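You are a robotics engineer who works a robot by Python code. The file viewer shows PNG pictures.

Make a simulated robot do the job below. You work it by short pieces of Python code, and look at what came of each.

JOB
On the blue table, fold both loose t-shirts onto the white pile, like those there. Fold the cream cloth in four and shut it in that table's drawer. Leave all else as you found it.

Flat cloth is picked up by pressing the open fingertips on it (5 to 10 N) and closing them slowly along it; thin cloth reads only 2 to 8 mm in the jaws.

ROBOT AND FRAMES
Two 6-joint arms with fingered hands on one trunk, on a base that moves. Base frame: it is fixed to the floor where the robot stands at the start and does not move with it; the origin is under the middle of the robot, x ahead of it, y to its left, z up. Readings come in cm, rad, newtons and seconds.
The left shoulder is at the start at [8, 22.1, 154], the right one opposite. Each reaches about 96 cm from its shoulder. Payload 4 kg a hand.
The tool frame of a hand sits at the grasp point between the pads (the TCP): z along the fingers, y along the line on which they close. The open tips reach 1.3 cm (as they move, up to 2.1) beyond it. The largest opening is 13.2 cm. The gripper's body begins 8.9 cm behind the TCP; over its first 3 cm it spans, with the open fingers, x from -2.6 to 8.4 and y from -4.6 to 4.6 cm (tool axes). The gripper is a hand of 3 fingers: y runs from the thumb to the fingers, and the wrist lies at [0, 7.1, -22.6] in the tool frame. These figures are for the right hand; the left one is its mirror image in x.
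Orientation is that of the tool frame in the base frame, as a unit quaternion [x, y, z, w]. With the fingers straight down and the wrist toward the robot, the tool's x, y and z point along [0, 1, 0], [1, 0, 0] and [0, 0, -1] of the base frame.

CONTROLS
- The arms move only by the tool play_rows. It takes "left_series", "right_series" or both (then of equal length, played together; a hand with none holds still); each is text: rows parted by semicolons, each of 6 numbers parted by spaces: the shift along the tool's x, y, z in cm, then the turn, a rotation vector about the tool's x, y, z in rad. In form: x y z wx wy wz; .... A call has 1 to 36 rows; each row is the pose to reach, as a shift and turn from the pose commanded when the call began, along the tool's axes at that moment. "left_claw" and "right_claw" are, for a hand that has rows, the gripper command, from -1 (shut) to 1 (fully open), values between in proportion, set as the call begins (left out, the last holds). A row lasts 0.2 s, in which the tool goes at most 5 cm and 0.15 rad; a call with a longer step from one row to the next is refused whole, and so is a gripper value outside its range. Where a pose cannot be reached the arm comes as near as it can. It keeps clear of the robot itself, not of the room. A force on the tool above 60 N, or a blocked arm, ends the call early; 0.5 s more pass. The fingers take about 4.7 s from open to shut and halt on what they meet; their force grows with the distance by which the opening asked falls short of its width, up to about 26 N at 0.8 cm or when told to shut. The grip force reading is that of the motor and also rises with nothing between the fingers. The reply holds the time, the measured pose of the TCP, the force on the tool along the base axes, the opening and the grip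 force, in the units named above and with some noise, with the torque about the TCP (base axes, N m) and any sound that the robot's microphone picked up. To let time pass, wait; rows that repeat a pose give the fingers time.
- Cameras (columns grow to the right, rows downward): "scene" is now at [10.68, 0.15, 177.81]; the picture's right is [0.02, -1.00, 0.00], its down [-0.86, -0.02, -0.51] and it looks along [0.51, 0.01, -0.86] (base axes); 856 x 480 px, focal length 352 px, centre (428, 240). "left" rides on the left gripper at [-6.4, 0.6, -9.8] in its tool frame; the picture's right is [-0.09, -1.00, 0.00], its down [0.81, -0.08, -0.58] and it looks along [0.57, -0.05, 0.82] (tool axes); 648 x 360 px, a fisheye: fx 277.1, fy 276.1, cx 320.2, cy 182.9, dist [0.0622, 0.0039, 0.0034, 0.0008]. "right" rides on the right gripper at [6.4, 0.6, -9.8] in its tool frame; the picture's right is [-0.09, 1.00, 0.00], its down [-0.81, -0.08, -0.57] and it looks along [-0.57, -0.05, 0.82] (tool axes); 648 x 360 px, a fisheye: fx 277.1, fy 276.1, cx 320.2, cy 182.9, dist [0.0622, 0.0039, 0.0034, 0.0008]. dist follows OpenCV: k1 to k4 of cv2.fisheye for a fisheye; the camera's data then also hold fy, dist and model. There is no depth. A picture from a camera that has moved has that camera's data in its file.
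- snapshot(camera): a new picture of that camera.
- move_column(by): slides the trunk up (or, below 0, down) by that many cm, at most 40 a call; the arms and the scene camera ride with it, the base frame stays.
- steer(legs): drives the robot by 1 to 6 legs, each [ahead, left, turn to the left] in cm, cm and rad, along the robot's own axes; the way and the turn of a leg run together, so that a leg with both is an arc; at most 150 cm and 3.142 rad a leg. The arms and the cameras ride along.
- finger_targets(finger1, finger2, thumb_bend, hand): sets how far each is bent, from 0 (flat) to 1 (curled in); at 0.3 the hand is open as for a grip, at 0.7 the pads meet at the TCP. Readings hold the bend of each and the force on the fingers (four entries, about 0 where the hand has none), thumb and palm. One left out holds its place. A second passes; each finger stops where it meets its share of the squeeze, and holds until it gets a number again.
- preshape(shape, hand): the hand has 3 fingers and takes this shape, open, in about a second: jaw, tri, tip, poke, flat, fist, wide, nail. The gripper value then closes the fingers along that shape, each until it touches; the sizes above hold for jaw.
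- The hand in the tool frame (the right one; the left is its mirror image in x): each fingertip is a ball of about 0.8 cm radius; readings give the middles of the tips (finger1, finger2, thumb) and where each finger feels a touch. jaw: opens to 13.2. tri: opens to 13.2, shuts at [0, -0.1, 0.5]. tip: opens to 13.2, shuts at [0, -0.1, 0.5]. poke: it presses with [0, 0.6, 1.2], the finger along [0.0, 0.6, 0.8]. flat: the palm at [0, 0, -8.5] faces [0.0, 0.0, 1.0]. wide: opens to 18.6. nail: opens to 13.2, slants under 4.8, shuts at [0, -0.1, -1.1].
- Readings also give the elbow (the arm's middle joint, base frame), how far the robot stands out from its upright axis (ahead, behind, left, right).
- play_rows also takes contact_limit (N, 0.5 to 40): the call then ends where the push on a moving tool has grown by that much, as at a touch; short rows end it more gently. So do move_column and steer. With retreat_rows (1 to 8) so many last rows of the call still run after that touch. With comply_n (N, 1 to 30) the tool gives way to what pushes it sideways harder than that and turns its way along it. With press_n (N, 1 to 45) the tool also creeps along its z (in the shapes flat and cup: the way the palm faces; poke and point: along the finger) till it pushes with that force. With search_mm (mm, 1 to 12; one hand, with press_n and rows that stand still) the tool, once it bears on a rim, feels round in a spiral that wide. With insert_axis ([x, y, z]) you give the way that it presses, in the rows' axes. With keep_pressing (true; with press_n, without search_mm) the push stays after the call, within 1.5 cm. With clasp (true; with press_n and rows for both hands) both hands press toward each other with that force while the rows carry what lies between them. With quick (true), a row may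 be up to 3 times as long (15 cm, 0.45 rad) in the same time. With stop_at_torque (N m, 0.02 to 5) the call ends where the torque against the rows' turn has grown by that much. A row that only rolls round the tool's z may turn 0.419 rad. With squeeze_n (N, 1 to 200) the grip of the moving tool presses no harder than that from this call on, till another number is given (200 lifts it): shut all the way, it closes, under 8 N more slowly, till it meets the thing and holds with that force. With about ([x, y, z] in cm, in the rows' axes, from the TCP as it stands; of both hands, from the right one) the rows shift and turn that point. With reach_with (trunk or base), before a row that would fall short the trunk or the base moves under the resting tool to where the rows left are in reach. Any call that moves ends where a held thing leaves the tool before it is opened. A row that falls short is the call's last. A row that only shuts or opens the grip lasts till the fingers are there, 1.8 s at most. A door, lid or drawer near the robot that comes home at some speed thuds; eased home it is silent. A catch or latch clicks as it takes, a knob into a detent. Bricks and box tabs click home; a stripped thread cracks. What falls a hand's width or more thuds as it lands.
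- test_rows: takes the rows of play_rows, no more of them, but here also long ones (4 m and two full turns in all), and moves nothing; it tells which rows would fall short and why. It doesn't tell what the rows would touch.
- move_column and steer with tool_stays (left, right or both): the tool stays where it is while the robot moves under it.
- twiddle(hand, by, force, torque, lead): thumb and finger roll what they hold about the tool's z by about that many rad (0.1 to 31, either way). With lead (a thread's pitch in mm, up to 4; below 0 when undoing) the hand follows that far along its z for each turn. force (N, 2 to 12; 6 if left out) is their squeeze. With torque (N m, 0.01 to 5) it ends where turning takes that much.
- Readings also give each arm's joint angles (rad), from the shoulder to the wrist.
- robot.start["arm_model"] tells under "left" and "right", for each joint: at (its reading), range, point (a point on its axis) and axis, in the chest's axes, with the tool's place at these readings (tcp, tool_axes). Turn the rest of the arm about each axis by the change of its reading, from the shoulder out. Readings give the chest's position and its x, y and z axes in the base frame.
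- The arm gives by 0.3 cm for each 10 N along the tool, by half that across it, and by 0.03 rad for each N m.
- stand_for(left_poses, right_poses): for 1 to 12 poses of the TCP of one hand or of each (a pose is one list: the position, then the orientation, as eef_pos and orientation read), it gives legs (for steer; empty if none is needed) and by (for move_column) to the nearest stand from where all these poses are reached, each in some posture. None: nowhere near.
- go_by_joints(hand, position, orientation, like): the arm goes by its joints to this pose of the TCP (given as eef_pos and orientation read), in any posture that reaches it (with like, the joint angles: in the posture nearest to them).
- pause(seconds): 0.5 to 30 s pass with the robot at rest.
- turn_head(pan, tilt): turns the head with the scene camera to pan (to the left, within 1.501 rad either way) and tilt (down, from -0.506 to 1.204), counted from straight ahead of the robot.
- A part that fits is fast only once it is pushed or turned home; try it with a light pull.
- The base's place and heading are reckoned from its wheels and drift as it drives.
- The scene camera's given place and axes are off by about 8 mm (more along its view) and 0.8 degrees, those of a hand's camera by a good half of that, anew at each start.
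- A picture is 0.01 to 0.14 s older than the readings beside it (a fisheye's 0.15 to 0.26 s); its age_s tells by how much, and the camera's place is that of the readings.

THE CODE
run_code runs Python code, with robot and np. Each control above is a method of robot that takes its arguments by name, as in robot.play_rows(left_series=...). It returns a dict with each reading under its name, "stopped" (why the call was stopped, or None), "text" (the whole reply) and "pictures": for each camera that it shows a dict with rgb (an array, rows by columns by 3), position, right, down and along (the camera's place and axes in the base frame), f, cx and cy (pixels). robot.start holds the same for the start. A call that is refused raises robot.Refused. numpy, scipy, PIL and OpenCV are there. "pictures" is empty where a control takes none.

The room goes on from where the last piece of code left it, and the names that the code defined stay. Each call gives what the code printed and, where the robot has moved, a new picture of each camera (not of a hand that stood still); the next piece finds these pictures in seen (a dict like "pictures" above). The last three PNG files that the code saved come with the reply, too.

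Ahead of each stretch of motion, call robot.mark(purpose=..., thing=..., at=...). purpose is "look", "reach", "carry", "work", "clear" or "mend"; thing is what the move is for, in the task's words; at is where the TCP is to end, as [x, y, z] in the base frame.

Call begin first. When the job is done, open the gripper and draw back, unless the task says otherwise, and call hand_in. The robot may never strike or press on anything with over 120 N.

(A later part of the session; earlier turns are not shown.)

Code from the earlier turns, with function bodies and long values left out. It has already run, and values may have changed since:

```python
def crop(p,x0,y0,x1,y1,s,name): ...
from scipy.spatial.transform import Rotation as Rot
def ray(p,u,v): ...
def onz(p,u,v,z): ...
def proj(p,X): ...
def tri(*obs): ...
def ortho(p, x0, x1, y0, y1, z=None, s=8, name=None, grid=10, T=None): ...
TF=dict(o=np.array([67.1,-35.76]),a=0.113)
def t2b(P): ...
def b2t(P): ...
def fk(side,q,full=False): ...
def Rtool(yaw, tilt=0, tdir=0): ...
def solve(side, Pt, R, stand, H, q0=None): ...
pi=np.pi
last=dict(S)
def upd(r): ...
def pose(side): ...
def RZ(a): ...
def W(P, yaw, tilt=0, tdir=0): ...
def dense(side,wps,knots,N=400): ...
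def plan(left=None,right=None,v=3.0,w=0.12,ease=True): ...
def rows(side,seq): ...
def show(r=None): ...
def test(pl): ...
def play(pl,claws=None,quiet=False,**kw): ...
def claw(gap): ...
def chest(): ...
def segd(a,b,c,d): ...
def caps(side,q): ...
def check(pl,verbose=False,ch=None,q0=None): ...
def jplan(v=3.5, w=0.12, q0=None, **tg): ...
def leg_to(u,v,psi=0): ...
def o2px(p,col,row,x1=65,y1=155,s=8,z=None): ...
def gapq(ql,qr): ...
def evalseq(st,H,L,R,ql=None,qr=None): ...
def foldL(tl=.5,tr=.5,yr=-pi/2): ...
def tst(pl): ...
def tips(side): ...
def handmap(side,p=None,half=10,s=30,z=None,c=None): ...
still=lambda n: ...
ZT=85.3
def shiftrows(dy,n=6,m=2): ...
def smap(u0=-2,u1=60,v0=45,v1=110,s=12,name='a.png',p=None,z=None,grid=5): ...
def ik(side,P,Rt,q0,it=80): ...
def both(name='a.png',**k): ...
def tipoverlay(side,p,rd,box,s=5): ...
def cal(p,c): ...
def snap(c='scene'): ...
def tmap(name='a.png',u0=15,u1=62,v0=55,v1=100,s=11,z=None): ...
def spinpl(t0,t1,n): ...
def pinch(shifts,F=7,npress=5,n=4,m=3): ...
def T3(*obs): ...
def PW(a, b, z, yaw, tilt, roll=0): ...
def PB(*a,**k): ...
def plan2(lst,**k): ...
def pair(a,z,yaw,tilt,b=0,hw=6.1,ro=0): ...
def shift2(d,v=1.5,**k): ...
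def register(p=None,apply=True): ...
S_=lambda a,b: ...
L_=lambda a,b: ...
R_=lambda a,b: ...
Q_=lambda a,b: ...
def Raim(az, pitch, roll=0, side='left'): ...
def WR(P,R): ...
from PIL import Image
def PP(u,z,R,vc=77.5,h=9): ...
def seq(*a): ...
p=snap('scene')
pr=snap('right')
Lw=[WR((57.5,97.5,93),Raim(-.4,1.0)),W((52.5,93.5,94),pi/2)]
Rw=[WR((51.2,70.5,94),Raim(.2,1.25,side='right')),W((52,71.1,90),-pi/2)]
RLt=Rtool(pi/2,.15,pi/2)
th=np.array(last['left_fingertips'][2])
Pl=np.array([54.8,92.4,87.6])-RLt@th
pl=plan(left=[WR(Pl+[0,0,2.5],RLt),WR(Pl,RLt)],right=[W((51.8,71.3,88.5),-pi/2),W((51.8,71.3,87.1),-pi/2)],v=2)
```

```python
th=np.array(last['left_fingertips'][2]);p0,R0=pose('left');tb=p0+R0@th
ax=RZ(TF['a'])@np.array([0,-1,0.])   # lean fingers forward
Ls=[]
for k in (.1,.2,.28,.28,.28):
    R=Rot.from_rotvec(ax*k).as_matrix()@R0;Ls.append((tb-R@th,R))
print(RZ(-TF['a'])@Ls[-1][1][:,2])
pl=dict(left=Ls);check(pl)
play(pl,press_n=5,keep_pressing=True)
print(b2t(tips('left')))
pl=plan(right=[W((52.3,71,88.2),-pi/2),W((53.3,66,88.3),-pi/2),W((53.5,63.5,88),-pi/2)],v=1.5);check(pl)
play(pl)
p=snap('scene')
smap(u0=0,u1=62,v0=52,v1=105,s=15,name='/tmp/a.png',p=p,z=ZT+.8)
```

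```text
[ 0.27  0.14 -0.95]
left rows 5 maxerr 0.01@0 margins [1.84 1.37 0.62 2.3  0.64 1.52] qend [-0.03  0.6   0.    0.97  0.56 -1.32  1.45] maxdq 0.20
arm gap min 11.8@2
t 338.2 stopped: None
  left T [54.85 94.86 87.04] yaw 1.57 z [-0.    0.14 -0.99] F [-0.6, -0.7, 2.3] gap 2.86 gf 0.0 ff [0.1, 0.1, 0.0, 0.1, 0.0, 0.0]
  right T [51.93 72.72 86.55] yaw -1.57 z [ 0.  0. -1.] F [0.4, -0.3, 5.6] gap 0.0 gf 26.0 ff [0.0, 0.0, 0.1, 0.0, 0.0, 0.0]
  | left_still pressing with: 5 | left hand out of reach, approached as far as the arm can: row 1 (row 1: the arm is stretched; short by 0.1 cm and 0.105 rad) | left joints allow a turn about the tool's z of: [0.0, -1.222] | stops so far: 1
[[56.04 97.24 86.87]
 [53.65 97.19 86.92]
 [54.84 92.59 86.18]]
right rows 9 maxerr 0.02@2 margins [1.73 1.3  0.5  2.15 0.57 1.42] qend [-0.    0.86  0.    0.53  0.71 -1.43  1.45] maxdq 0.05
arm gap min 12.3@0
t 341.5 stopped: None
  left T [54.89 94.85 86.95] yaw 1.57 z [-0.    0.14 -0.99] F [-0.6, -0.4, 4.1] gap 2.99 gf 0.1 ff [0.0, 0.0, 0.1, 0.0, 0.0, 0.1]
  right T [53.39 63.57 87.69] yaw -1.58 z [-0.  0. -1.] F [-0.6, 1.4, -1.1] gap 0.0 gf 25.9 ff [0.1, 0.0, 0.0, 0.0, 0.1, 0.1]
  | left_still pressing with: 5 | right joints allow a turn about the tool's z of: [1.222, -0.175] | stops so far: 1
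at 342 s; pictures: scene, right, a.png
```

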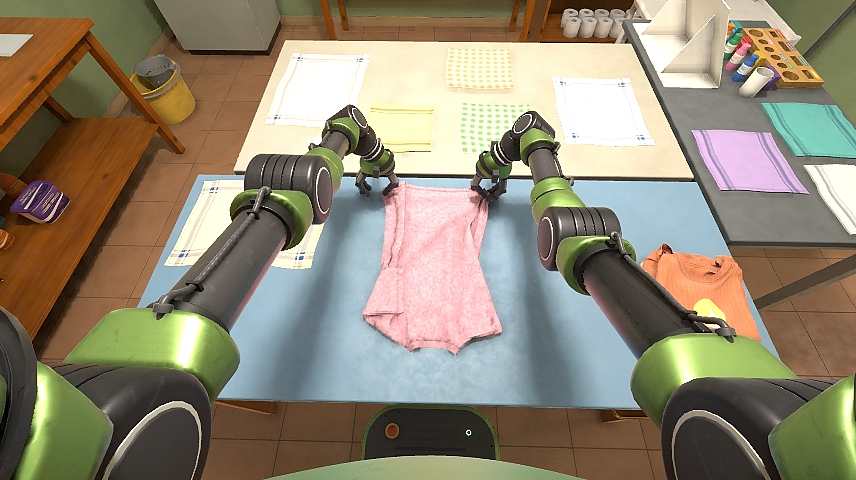

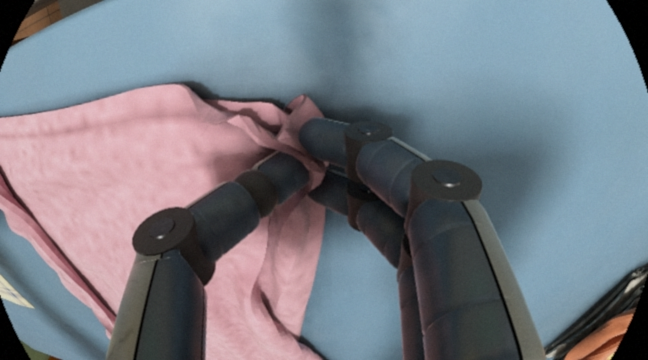

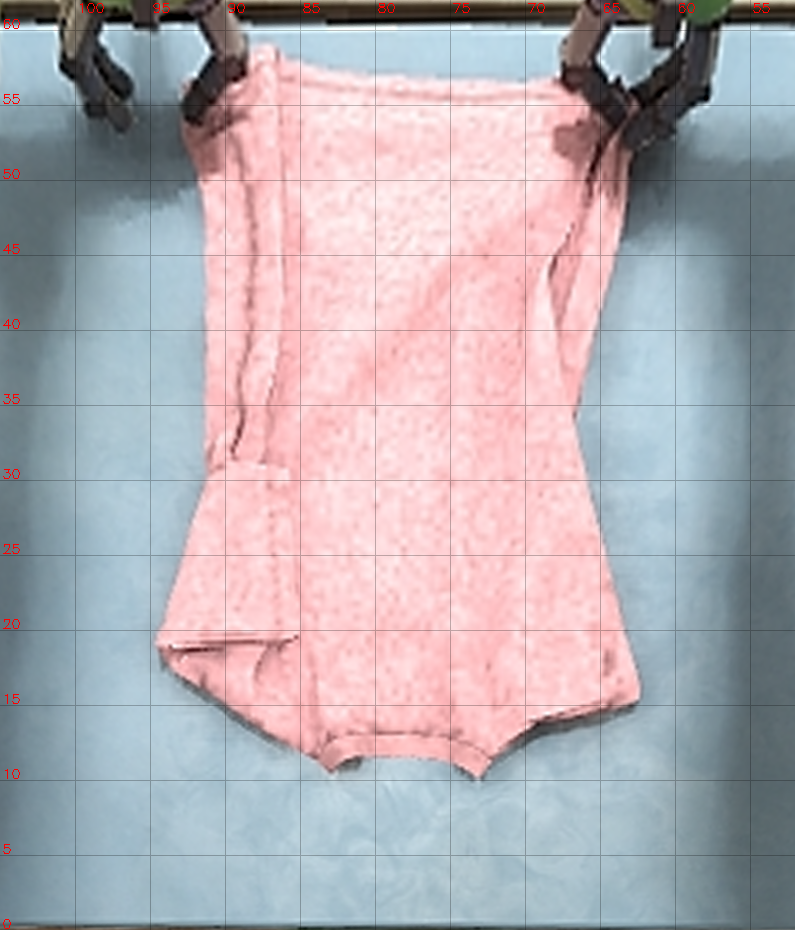

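```python
pL=snap('left');crop(pL,250,60,648,360,2.6,'/tmp/b.png')
tmap('/tmp/c.png',u0=30,u1=62,v0=58,v1=98,s=13,z=ZT+.7)
```

```text
at 342 s; pictures: b.png, c.png
```

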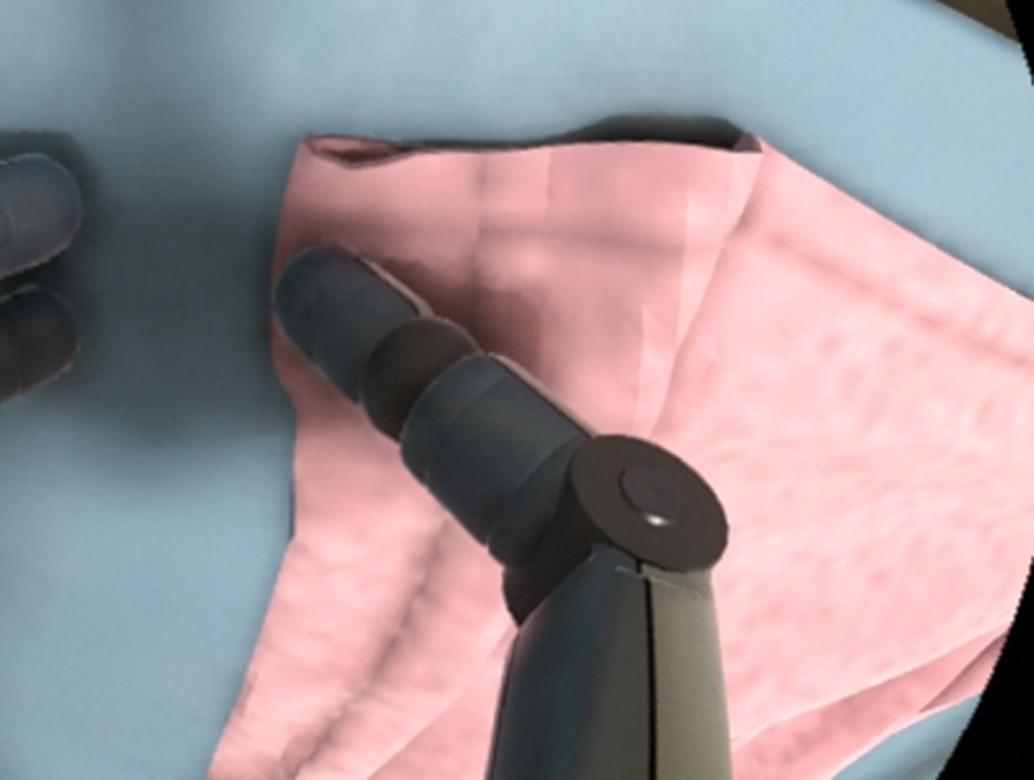

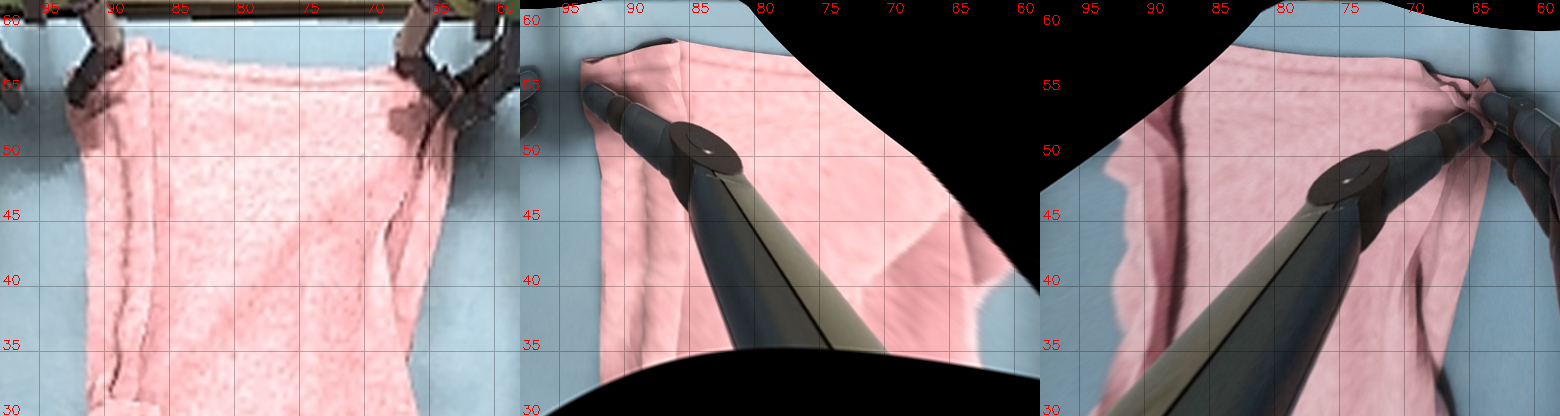

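```python
th=np.array(last['left_fingertips'][2]);p0,R0=pose('left');tb=b2t(p0+R0@th);print(tb)
Ls=[]
for k,d in ((.08,(-.3,1,-.03)),(.16,(-.8,2.6,-.05)),(.2,(-1,3.8,-.05))):
    R=Rot.from_rotvec(ax*k).as_matrix()@R0;Ls.append((t2b(tb+d)-R@th,R))
pl=plan(left=Ls,v=.8,w=.05);check(pl)
if tst(pl): play(pl)
p=snap('scene')
smap(u0=0,u1=62,v0=52,v1=105,s=15,name='/tmp/a.png',p=p,z=ZT+.8)
```

```text
[54.91 92.56 86.21]
left rows 8 maxerr 0.29@0 margins [1.83 1.22 0.33 2.28 0.6  1.53] qend [ 0.03  0.63  0.    0.93  0.57 -1.41  1.43] maxdq 0.21
arm gap min 21.2@0
['every row is in reach']
t 344.7 stopped: None
  left T [53.65 98.65 86.87] yaw 1.59 z [ 0.2   0.14 -0.97] F [-1.2, -1.1, 3.4] gap 3.01 gf 0.1 ff [0.1, 0.1, 0.0, 0.0, 3.0, 0.0]
  right T [53.28 63.55 87.73] yaw -1.58 z [-0.  0. -1.] F [-0.7, 0.9, -0.6] gap 0.0 gf 25.6 ff [0.0, 0.0, 0.0, 0.0, 0.0, 0.0]
  | left_touch: [-, -, [0.52, -2.49, 1.4]] | left joints allow a turn about the tool's z of: [0.873, -1.396] | stops so far: 1
at 345 s; pictures: scene, left, a.png
```

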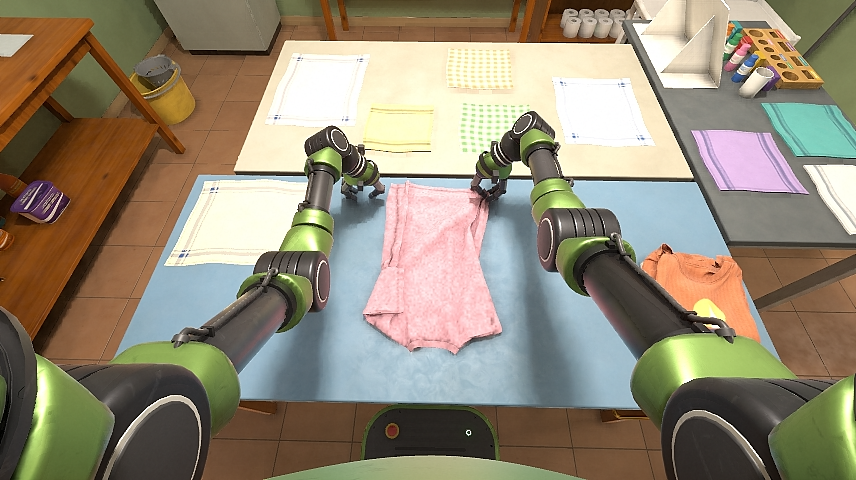

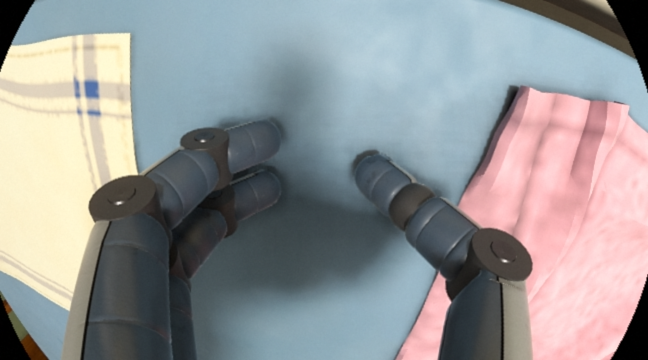

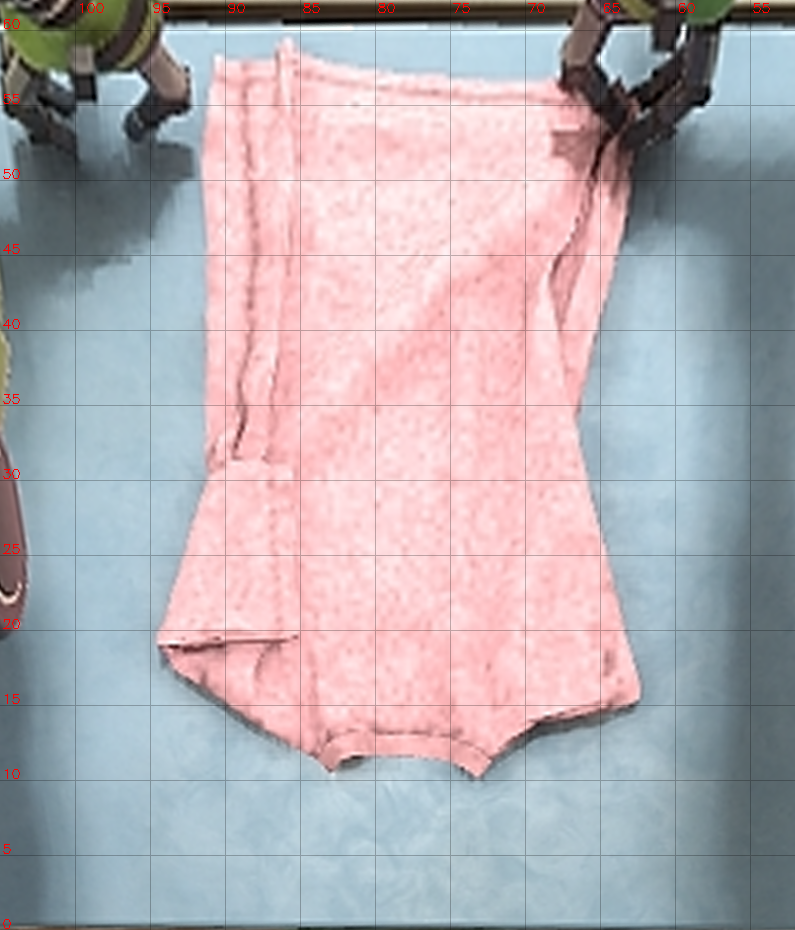

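```python
robot.mark(purpose='reach',thing='pink t-shirt (right shoulder)',at=list(map(float,t2b([19,66.5,87.5]))))
pl=plan(left=[W((51,97.5,93),pi/2,.15,0),W((35,82,97),pi/2),W((19.5,67,94),pi/2),W((19.2,66.6,90.5),pi/2)],v=4);check(pl)
if tst(pl): play(pl,claws=dict(left=claw(3.5)))
Image.fromarray(handmap('left',p=snap('left'),half=10,s=36,z=ZT+1.2)).save('/tmp/a.png')
```

```text
left rows 16 maxerr 0.01@1 margins [1.13 1.23 0.62 2.15 0.22 0.6 ] qend [-0.74  0.07  0.    1.85  0.5  -1.43  2.37] maxdq 0.14
arm gap min 3.9@13
['every row is in reach']
t 348.9 stopped: None
  left T [19.28 66.55 90.3 ] yaw 1.58 z [ 0.  0. -1.] F [0.0, 0.0, 0.9] gap 3.43 gf 0.2 ff [0.0, 0.0, 0.0, 0.0, 0.0, 0.1]
  right T [53.28 63.51 87.72] yaw -1.58 z [-0.  0. -1.] F [-0.7, 1.0, -1.0] gap 0.0 gf 25.7 ff [0.0, 0.0, 0.0, 0.1, 0.0, 0.0]
  | left joints allow a turn about the tool's z of: [1.047, -0.524] | stops so far: 1
at 349 s; pictures: scene, left, a.png
```

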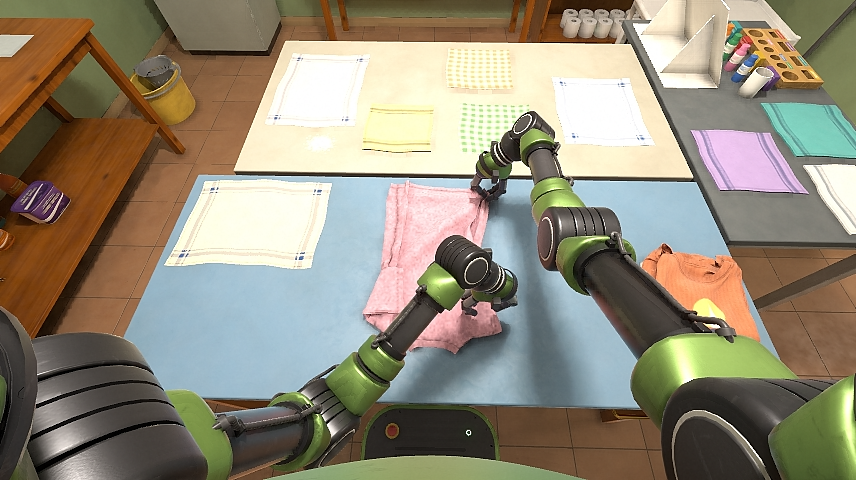

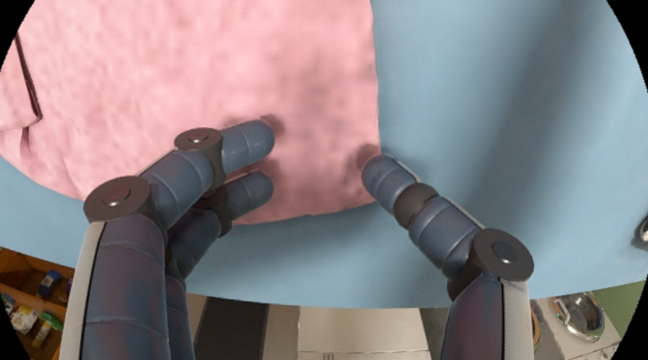

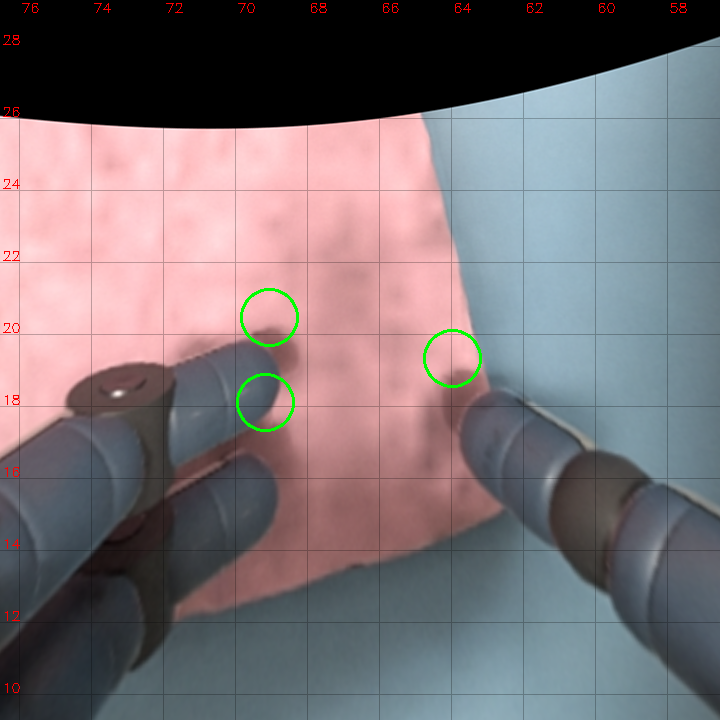

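```python
play(plan(left=[W((19.5,66.7,87.6),pi/2)],v=1.5),quiet=True)
pinch(dict(left=1.3))
robot.mark(purpose='work',thing='pink t-shirt (free the right sleeve)',at=list(map(float,t2b([21,75,99]))))
pl=plan(left=[W((19.8,68.8,91),pi/2),W((21,75,99),pi/2)],right=[W((53.2,63.8,89),-pi/2,.05,0),W((53,66.5,92),-pi/2,.15,0)],v=2);check(pl)
if tst(pl): play(pl)
p=snap('scene');crop(p,340,160,560,380,4.5,'/tmp/b.png')
```

```text
pressed [('left', 86.9, [-0.4, -0.1, 6.4])]
t 353.7 stopped: None
  left T [19.61 67.98 86.92] yaw 1.57 z [-0. -0. -1.] F [-0.3, 0.4, 7.7] gap 0.0 gf 25.9 ff [0.0, 0.0, 0.0, 0.0, 0.1, 0.0]
  right T [53.24 63.54 87.74] yaw -1.58 z [ 0.  0. -1.] F [-0.5, 0.9, -1.0] gap 0.0 gf 26.0 ff [0.0, 0.0, 0.0, 0.1, 0.1, 0.1]
  | left_mean force: [-0.73, 0.48, 7.92] | right_mean force: [-0.73, 0.92, -0.88] | left joints allow a turn about the tool's z of: [1.047, -0.524] | stops so far: 1
left rows 10 maxerr 0.02@8 margins [1.17 1.19 0.45 2.27 0.26 0.65] qend [-0.53  0.07  0.    2.12  0.6  -1.75  2.35] maxdq 0.05
right rows 10 maxerr 0.02@6 margins [1.82 1.33 0.55 2.16 0.5  1.42] qend [-0.05  0.65  0.    1.02  0.69 -1.5   1.58] maxdq 0.08
arm gap min 5.5@3
['every row is in reach']
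t 356.8 stopped: None
  left T [20.97 75.09 98.67] yaw 1.57 z [-0. -0. -1.] F [0.0, -0.4, -0.2] gap 0.0 gf 26.1 ff [0.0, 0.0, 0.1, 0.0, 0.0, 0.0]
  right T [52.99 66.52 91.98] yaw -1.57 z [ 0.15 -0.   -0.99] F [-0.3, -0.6, -1.2] gap 0.0 gf 25.9 ff [0.0, 0.0, 0.1, 0.1, 0.1, 0.0]
  | left joints allow a turn about the tool's z of: [0.524, -0.698] | right joints allow a turn about the tool's z of: [1.222, -1.222] | stops so far: 1
at 357 s; pictures: scene, right, left, b.png
```

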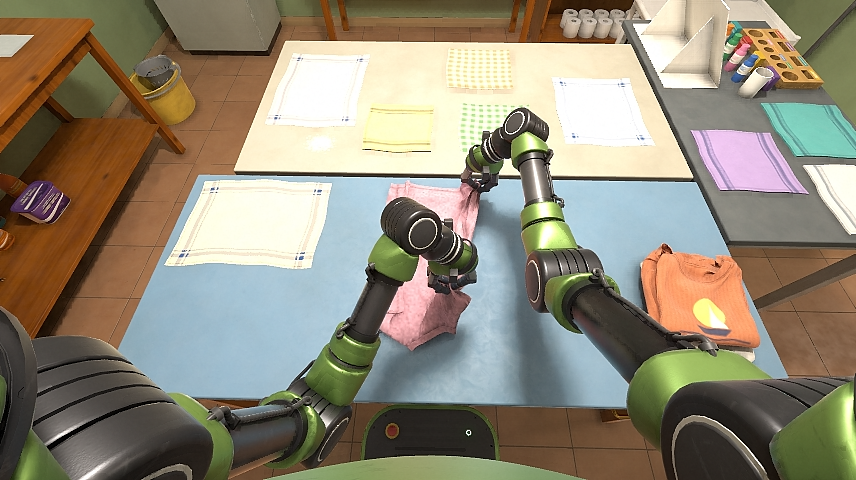

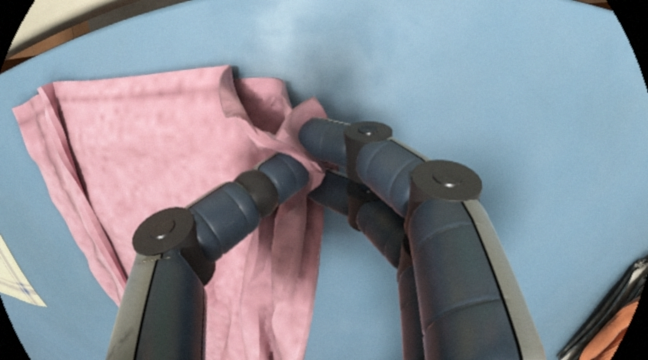

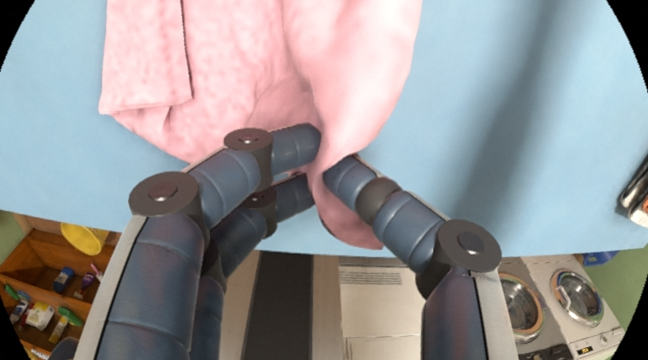

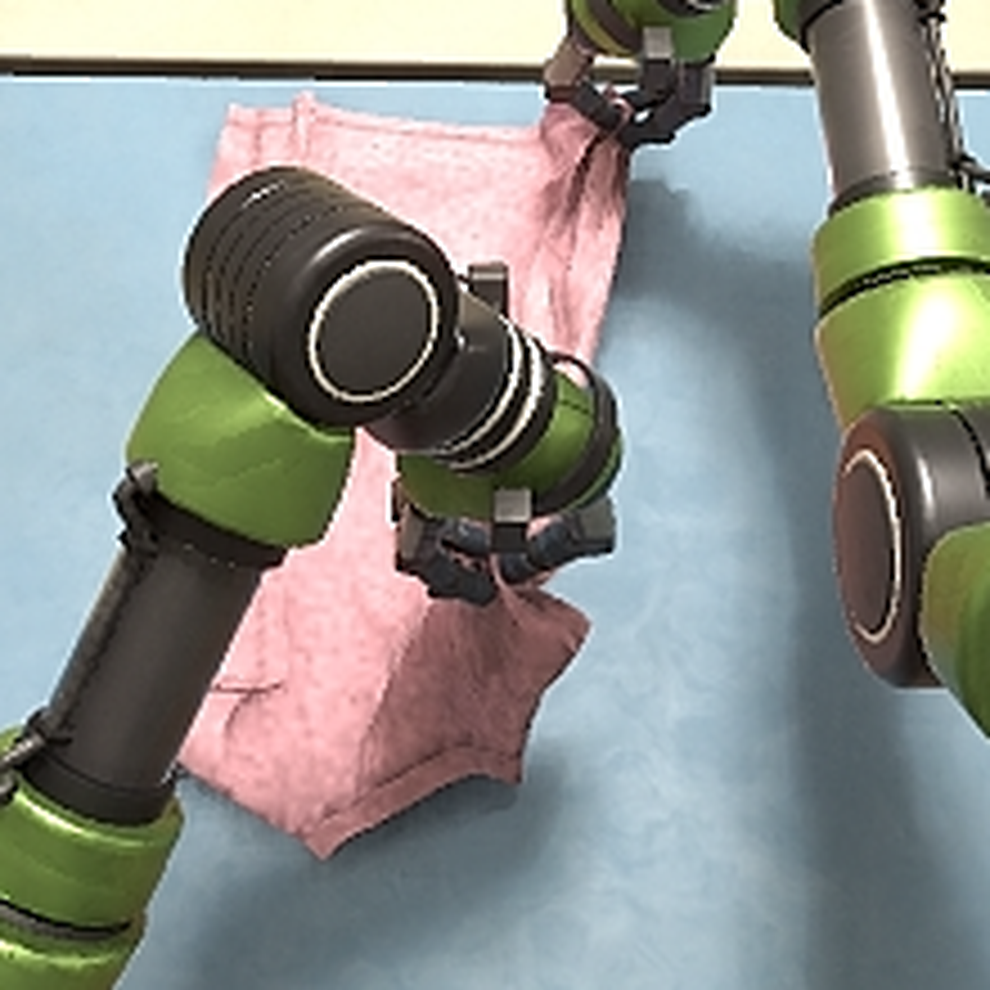

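```python
pl=plan(left=[W((21,80,98.5),pi/2,.15,-pi/2),W((21,86,93.5),pi/2,.35,-pi/2)],right=[W((53.2,68,92),-pi/2,.15,0),W((53.4,70,90.5),-pi/2,.15,0)],v=2);check(pl)
if tst(pl): play(pl)
p=snap('scene');crop(p,340,160,560,380,4.5,'/tmp/b.png')
```

```text
left rows 9 maxerr 0.01@8 margins [1.37 0.99 0.37 1.79 0.27 0.68] qend [-0.01 -0.16  0.    2.07  1.07 -1.73  1.87] maxdq 0.08
right rows 9 maxerr 0.02@0 margins [1.76 1.49 0.9  2.17 0.5  1.41] qend [-0.11  0.68  0.    0.94  0.69 -1.42  1.58] maxdq 0.02
arm gap min 9.1@0
['every row is in reach']
t 359.7 stopped: None
  left T [20.99 86.02 93.5 ] yaw 1.57 z [-0.   -0.34 -0.94] F [1.3, -0.3, 1.0] gap 0.0 gf 26.2 ff [0.1, 0.0, 0.0, 0.0, 0.0, 0.0]
  right T [53.45 70.   90.44] yaw -1.57 z [ 0.15 -0.   -0.99] F [-1.3, -0.7, -0.7] gap 0.0 gf 26.5 ff [0.1, 0.0, 0.0, 0.0, 0.1, 0.0]
  | left joints allow a turn about the tool's z of: [0.349, -1.047] | right joints allow a turn about the tool's z of: [1.222, -0.873] | stops so far: 1
at 360 s; pictures: scene, right, left, b.png
```

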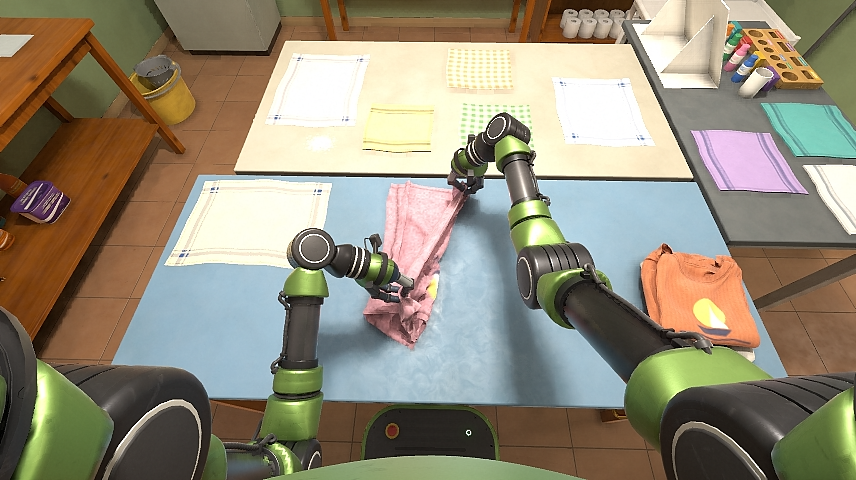

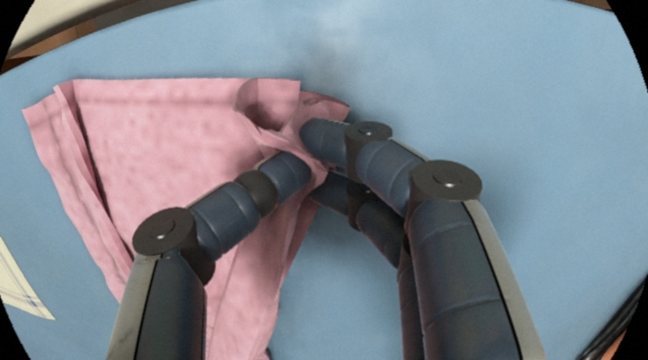

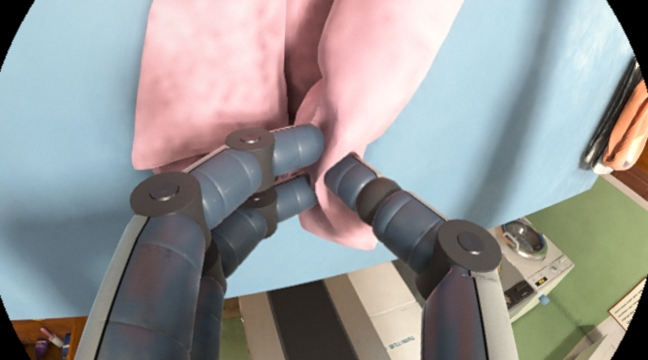

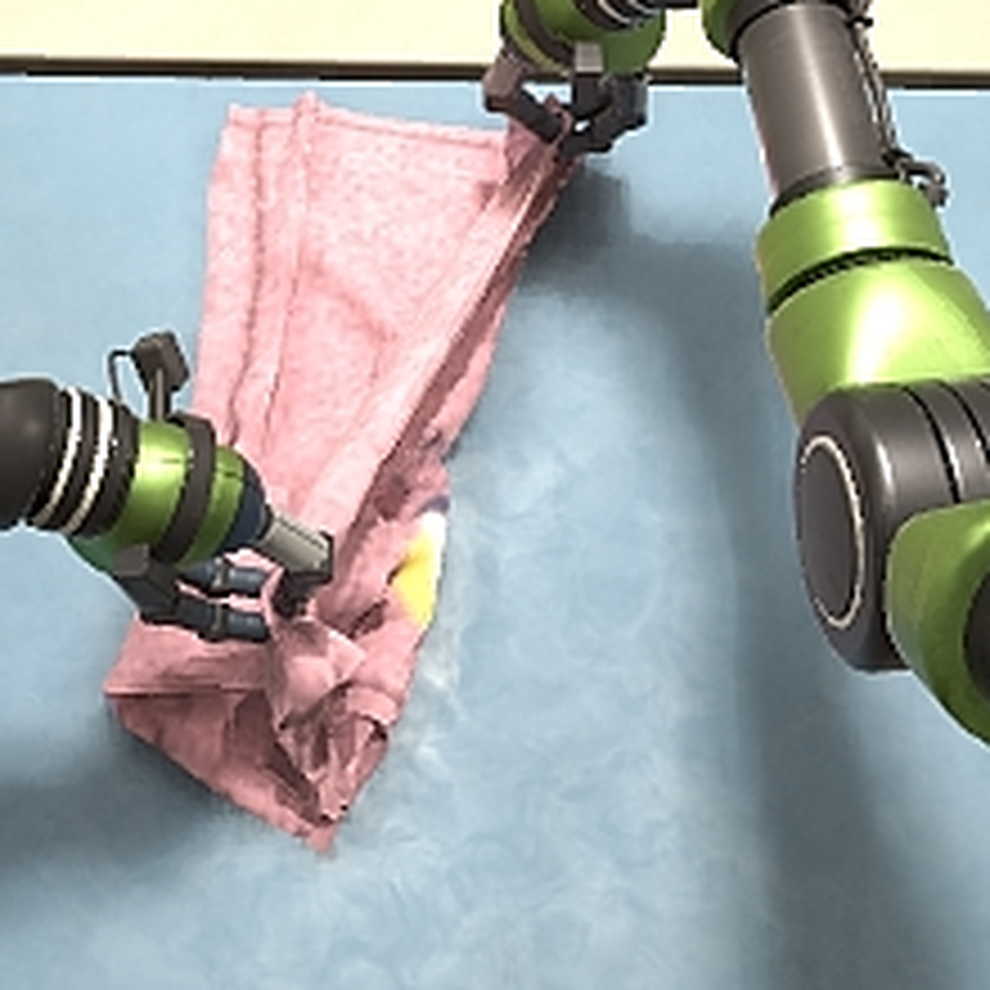

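```python
imgs=[snap('scene') for _ in range(4)]
p=dict(imgs[0]);p['rgb']=np.mean([i['rgb'].astype(float) for i in imgs],0).astype(np.uint8)
crop(p,380,235,460,355,9,'/tmp/b.png')
def avg(c='scene',n=4):
    im=[snap(c) for _ in range(n)];p=dict(im[0]);p['rgb']=np.mean([i['rgb'].astype(float) for i in im],0).astype(np.uint8);return p
```

```text
at 360 s; pictures: b.png
```

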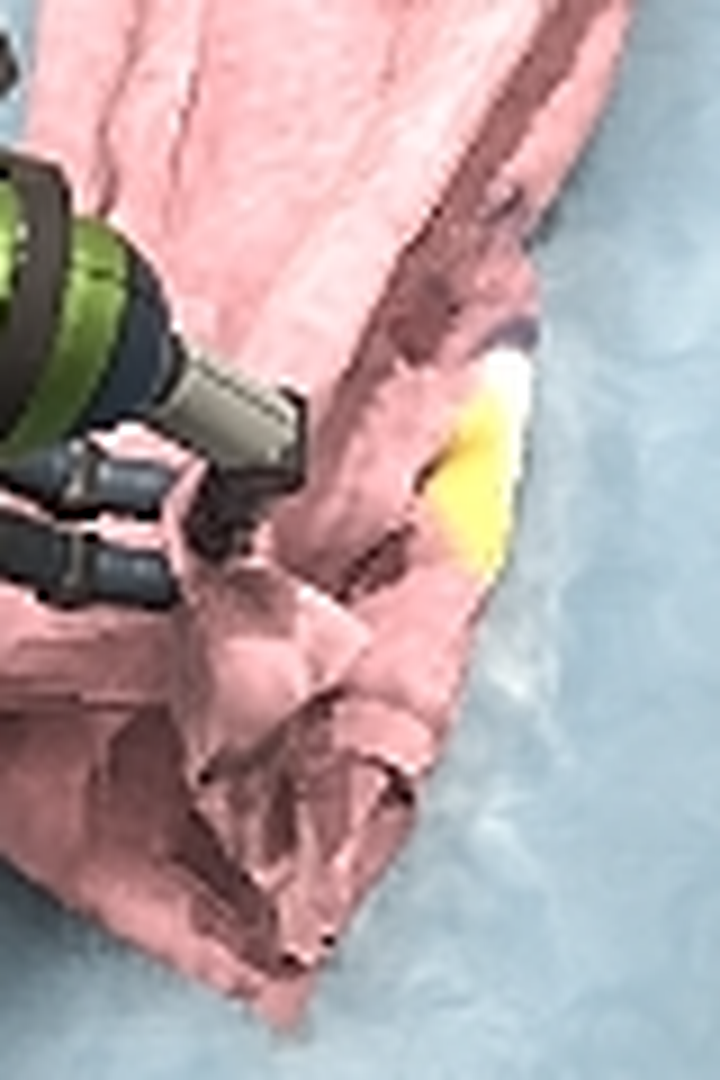

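```python
pl=plan(left=[W((22,83,103),pi/2,.45,-pi/2)],right=[W((53,69,93),-pi/2,.15,0)],v=2.5);check(pl)
if tst(pl): play(pl)
p=avg();crop(p,360,200,500,360,6.5,'/tmp/b.png')
```

```text
left rows 7 maxerr 0.01@0 margins [1.82 1.   0.35 1.67 0.24 0.87] qend [-0.04 -0.05  0.    2.21  1.19 -1.77  2.13] maxdq 0.05
right rows 7 maxerr 0.01@0 margins [1.76 1.49 0.91 2.18 0.51 1.38] qend [-0.09  0.66  0.    1.04  0.68 -1.5   1.63] maxdq 0.02
arm gap min 18.1@6
['every row is in reach']
t 361.6 stopped: None
  left T [ 22.    83.05 103.03] yaw 1.57 z [ 0.   -0.44 -0.9 ] F [0.8, -0.3, 0.4] gap 0.0 gf 25.9 ff [0.0, 0.1, 0.0, 0.0, 0.1, 0.0]
  right T [53.04 68.95 93.  ] yaw -1.58 z [ 0.15 -0.   -0.99] F [-1.1, -0.3, -0.8] gap 0.0 gf 26.3 ff [0.0, 0.0, 0.1, 0.1, 0.0, 0.0]
  | left joints allow a turn about the tool's z of: [0.349, -0.873] | right joints allow a turn about the tool's z of: [1.222, -1.222] | stops so far: 1
at 362 s; pictures: scene, right, left, b.png
```

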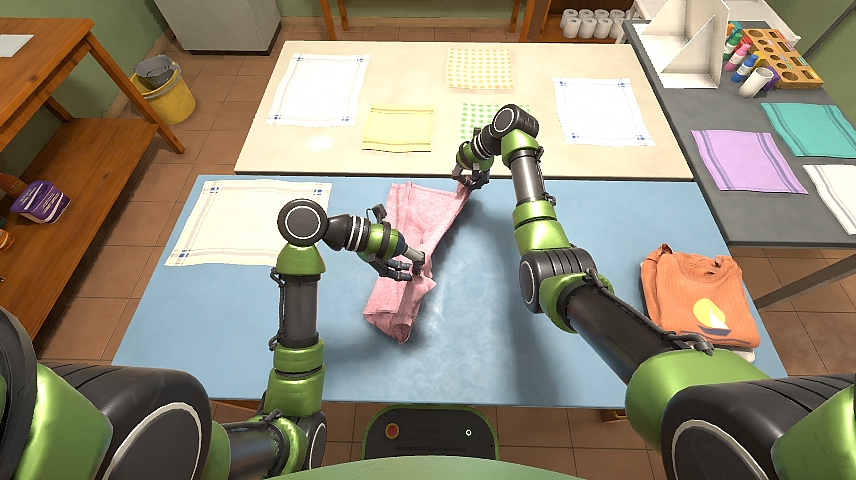

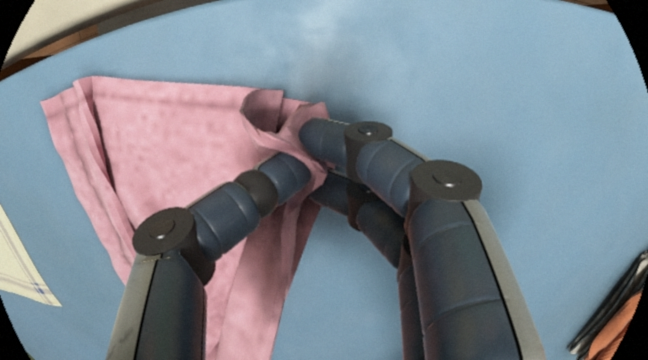

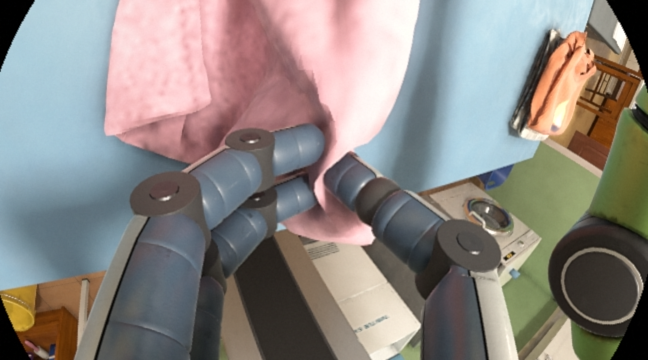

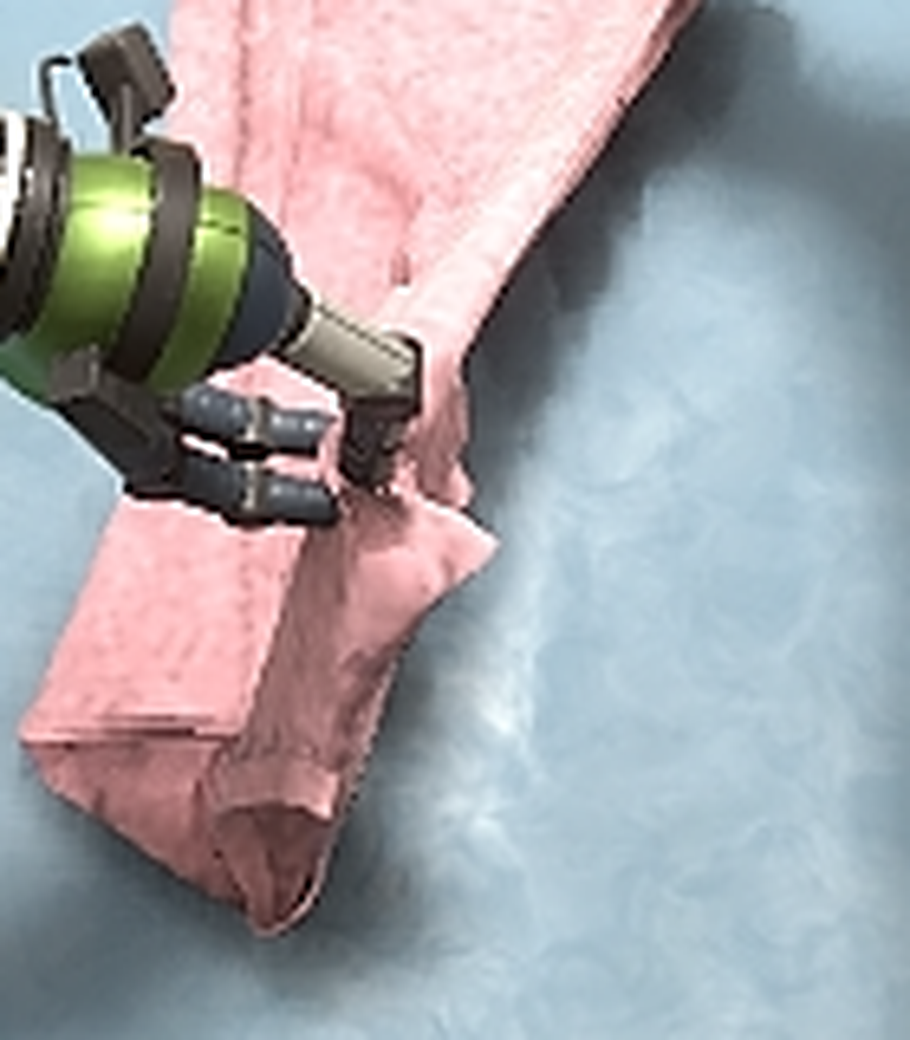

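```python
pl=plan(left=[W((21.5,82,97.5),pi/2,1.15,-pi/2)],right=[W((53.3,68,90.5),-pi/2,.15,0)],v=2.5);check(pl)
if tst(pl): play(pl)
p=avg();crop(p,360,200,500,360,6.5,'/tmp/b.png')
```

```text
left rows 8 maxerr 0.00@5 margins [1.71 0.99 0.38 1.01 0.26 0.91] qend [ 0.15 -0.15  0.    1.72  1.85 -1.72  1.6 ] maxdq 0.11
right rows 8 maxerr 0.02@0 margins [1.78 1.5  0.92 2.17 0.52 1.38] qend [-0.08  0.67  0.    0.95  0.69 -1.45  1.56] maxdq 0.02
arm gap min 18.3@0
['every row is in reach']
t 364.8 stopped: None
  left T [21.42 81.88 97.44] yaw 1.57 z [ 0.   -0.91 -0.41] F [0.2, -0.5, 1.2] gap 0.0 gf 26.2 ff [0.0, 0.1, 0.0, 0.0, 0.0, 0.1]
  right T [53.26 68.09 90.55] yaw -1.57 z [ 0.15  0.01 -0.99] F [-0.5, 0.2, -0.6] gap 0.0 gf 25.7 ff [0.0, 0.0, 0.0, 0.0, 0.0, 0.1]
  | left joints allow a turn about the tool's z of: [0.524, -1.396] | right joints allow a turn about the tool's z of: [1.222, -0.873] | stops so far: 1
at 365 s; pictures: scene, right, left, b.png
```

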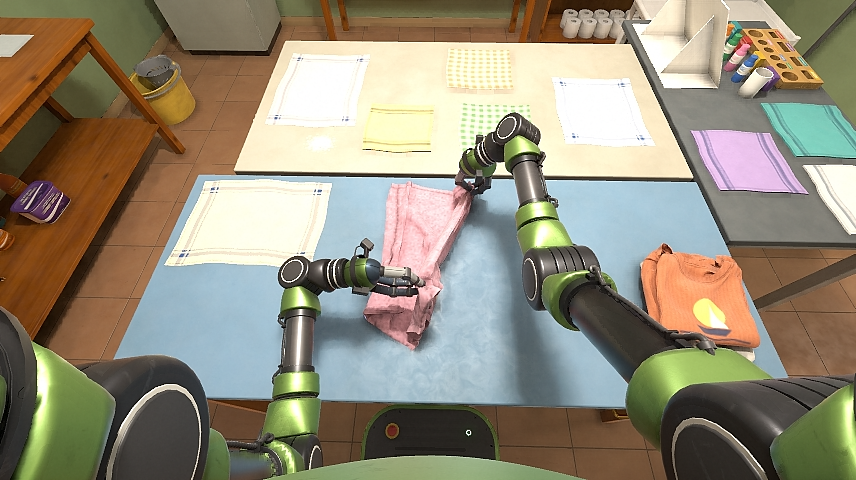

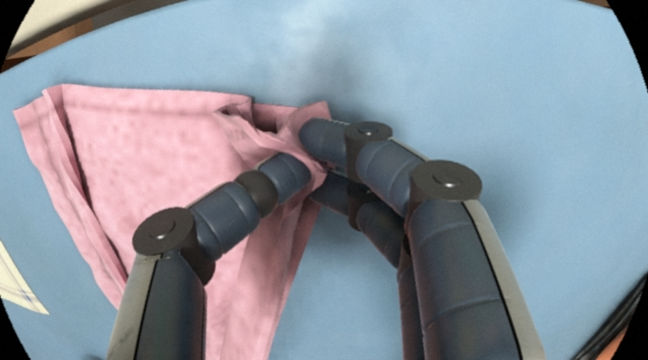

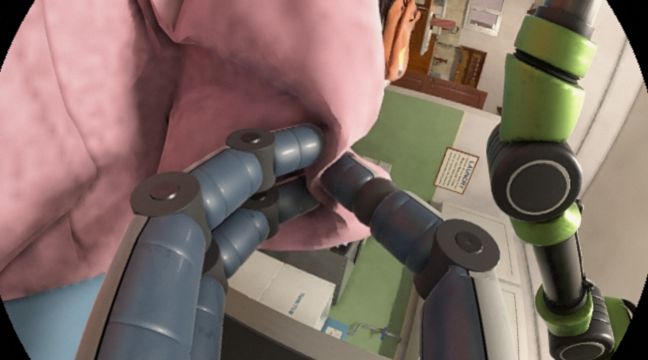

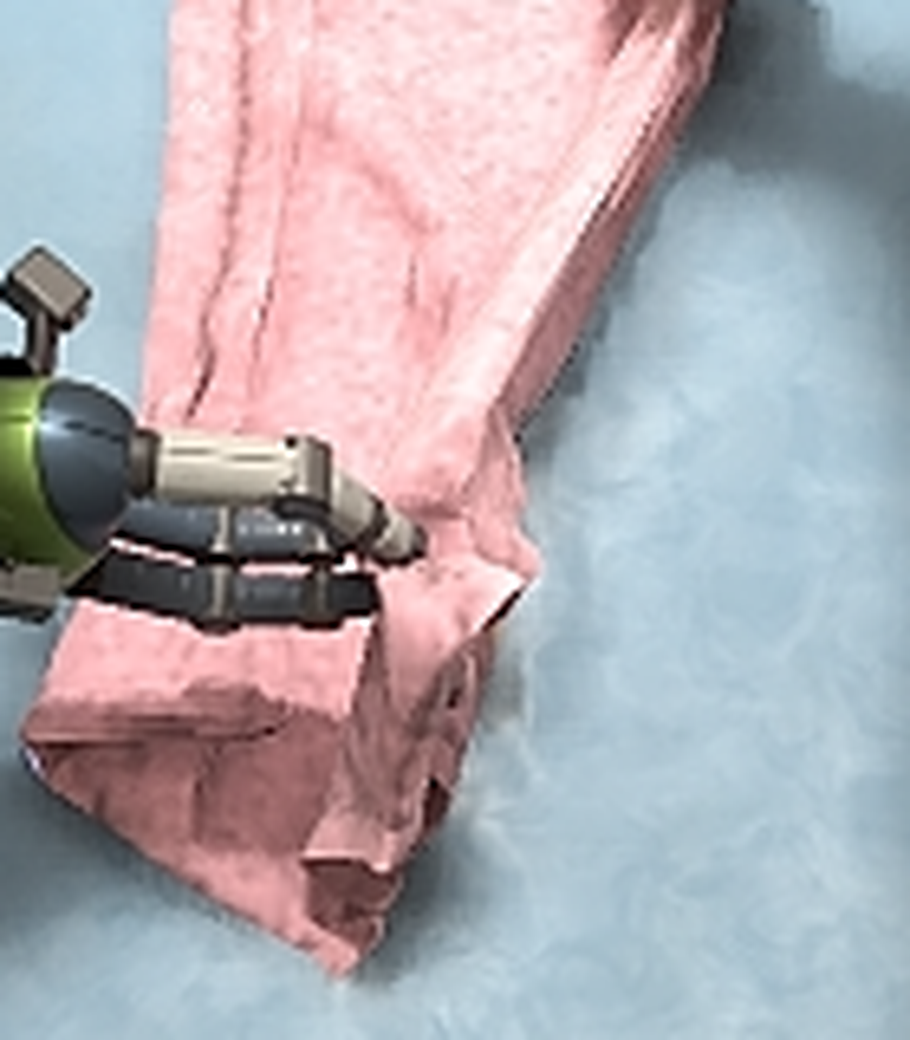

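```python
robot.mark(purpose='clear',thing='pink t-shirt (hem corner)',at=list(map(float,t2b([53.3,66.5,88]))))
play(plan(right=[W((53.3,66.8,87.8),-pi/2,.15,0)],v=2),quiet=True)
upd(robot.play_rows(right_series=still(1),right_claw=claw(3.5)))
robot.mark(purpose='reach',thing='pink t-shirt (right sleeve)',at=list(map(float,t2b([24,64,96]))))
Rv=Raim(1.2,.35,side='right')
pl=plan(right=[W((52.5,65.5,93),-pi/2,.2,0),WR((40,60,99),Raim(.5,.9,side='right')),WR((24,63,97),Rv)],v=4);check(pl)
if tst(pl): play(pl)
pr=snap('right');crop(pr,0,0,648,360,1.8,'/tmp/b.png')
```

```text
right rows 17 maxerr 12.94@16 margins [1.38 1.12 0.7  1.53 0.   1.43] qend [ 0.49 -0.03  0.    1.74  1.32 -2.01  0.13] maxdq 0.19
arm gap min 19.3@12
['right hand would fall short: row 11, 12, 13, 14, 15, 16, 17 (row 11: joint 5 at its end (1 is at the shoulder); short by 1.4 cm and 0.087 rad; the last pose is in reach with the trunk moved by -45.0 cm; with reach_with the robot looks for a place from which the rows are in reach)']
at 368 s; pictures: scene, right, b.png
```

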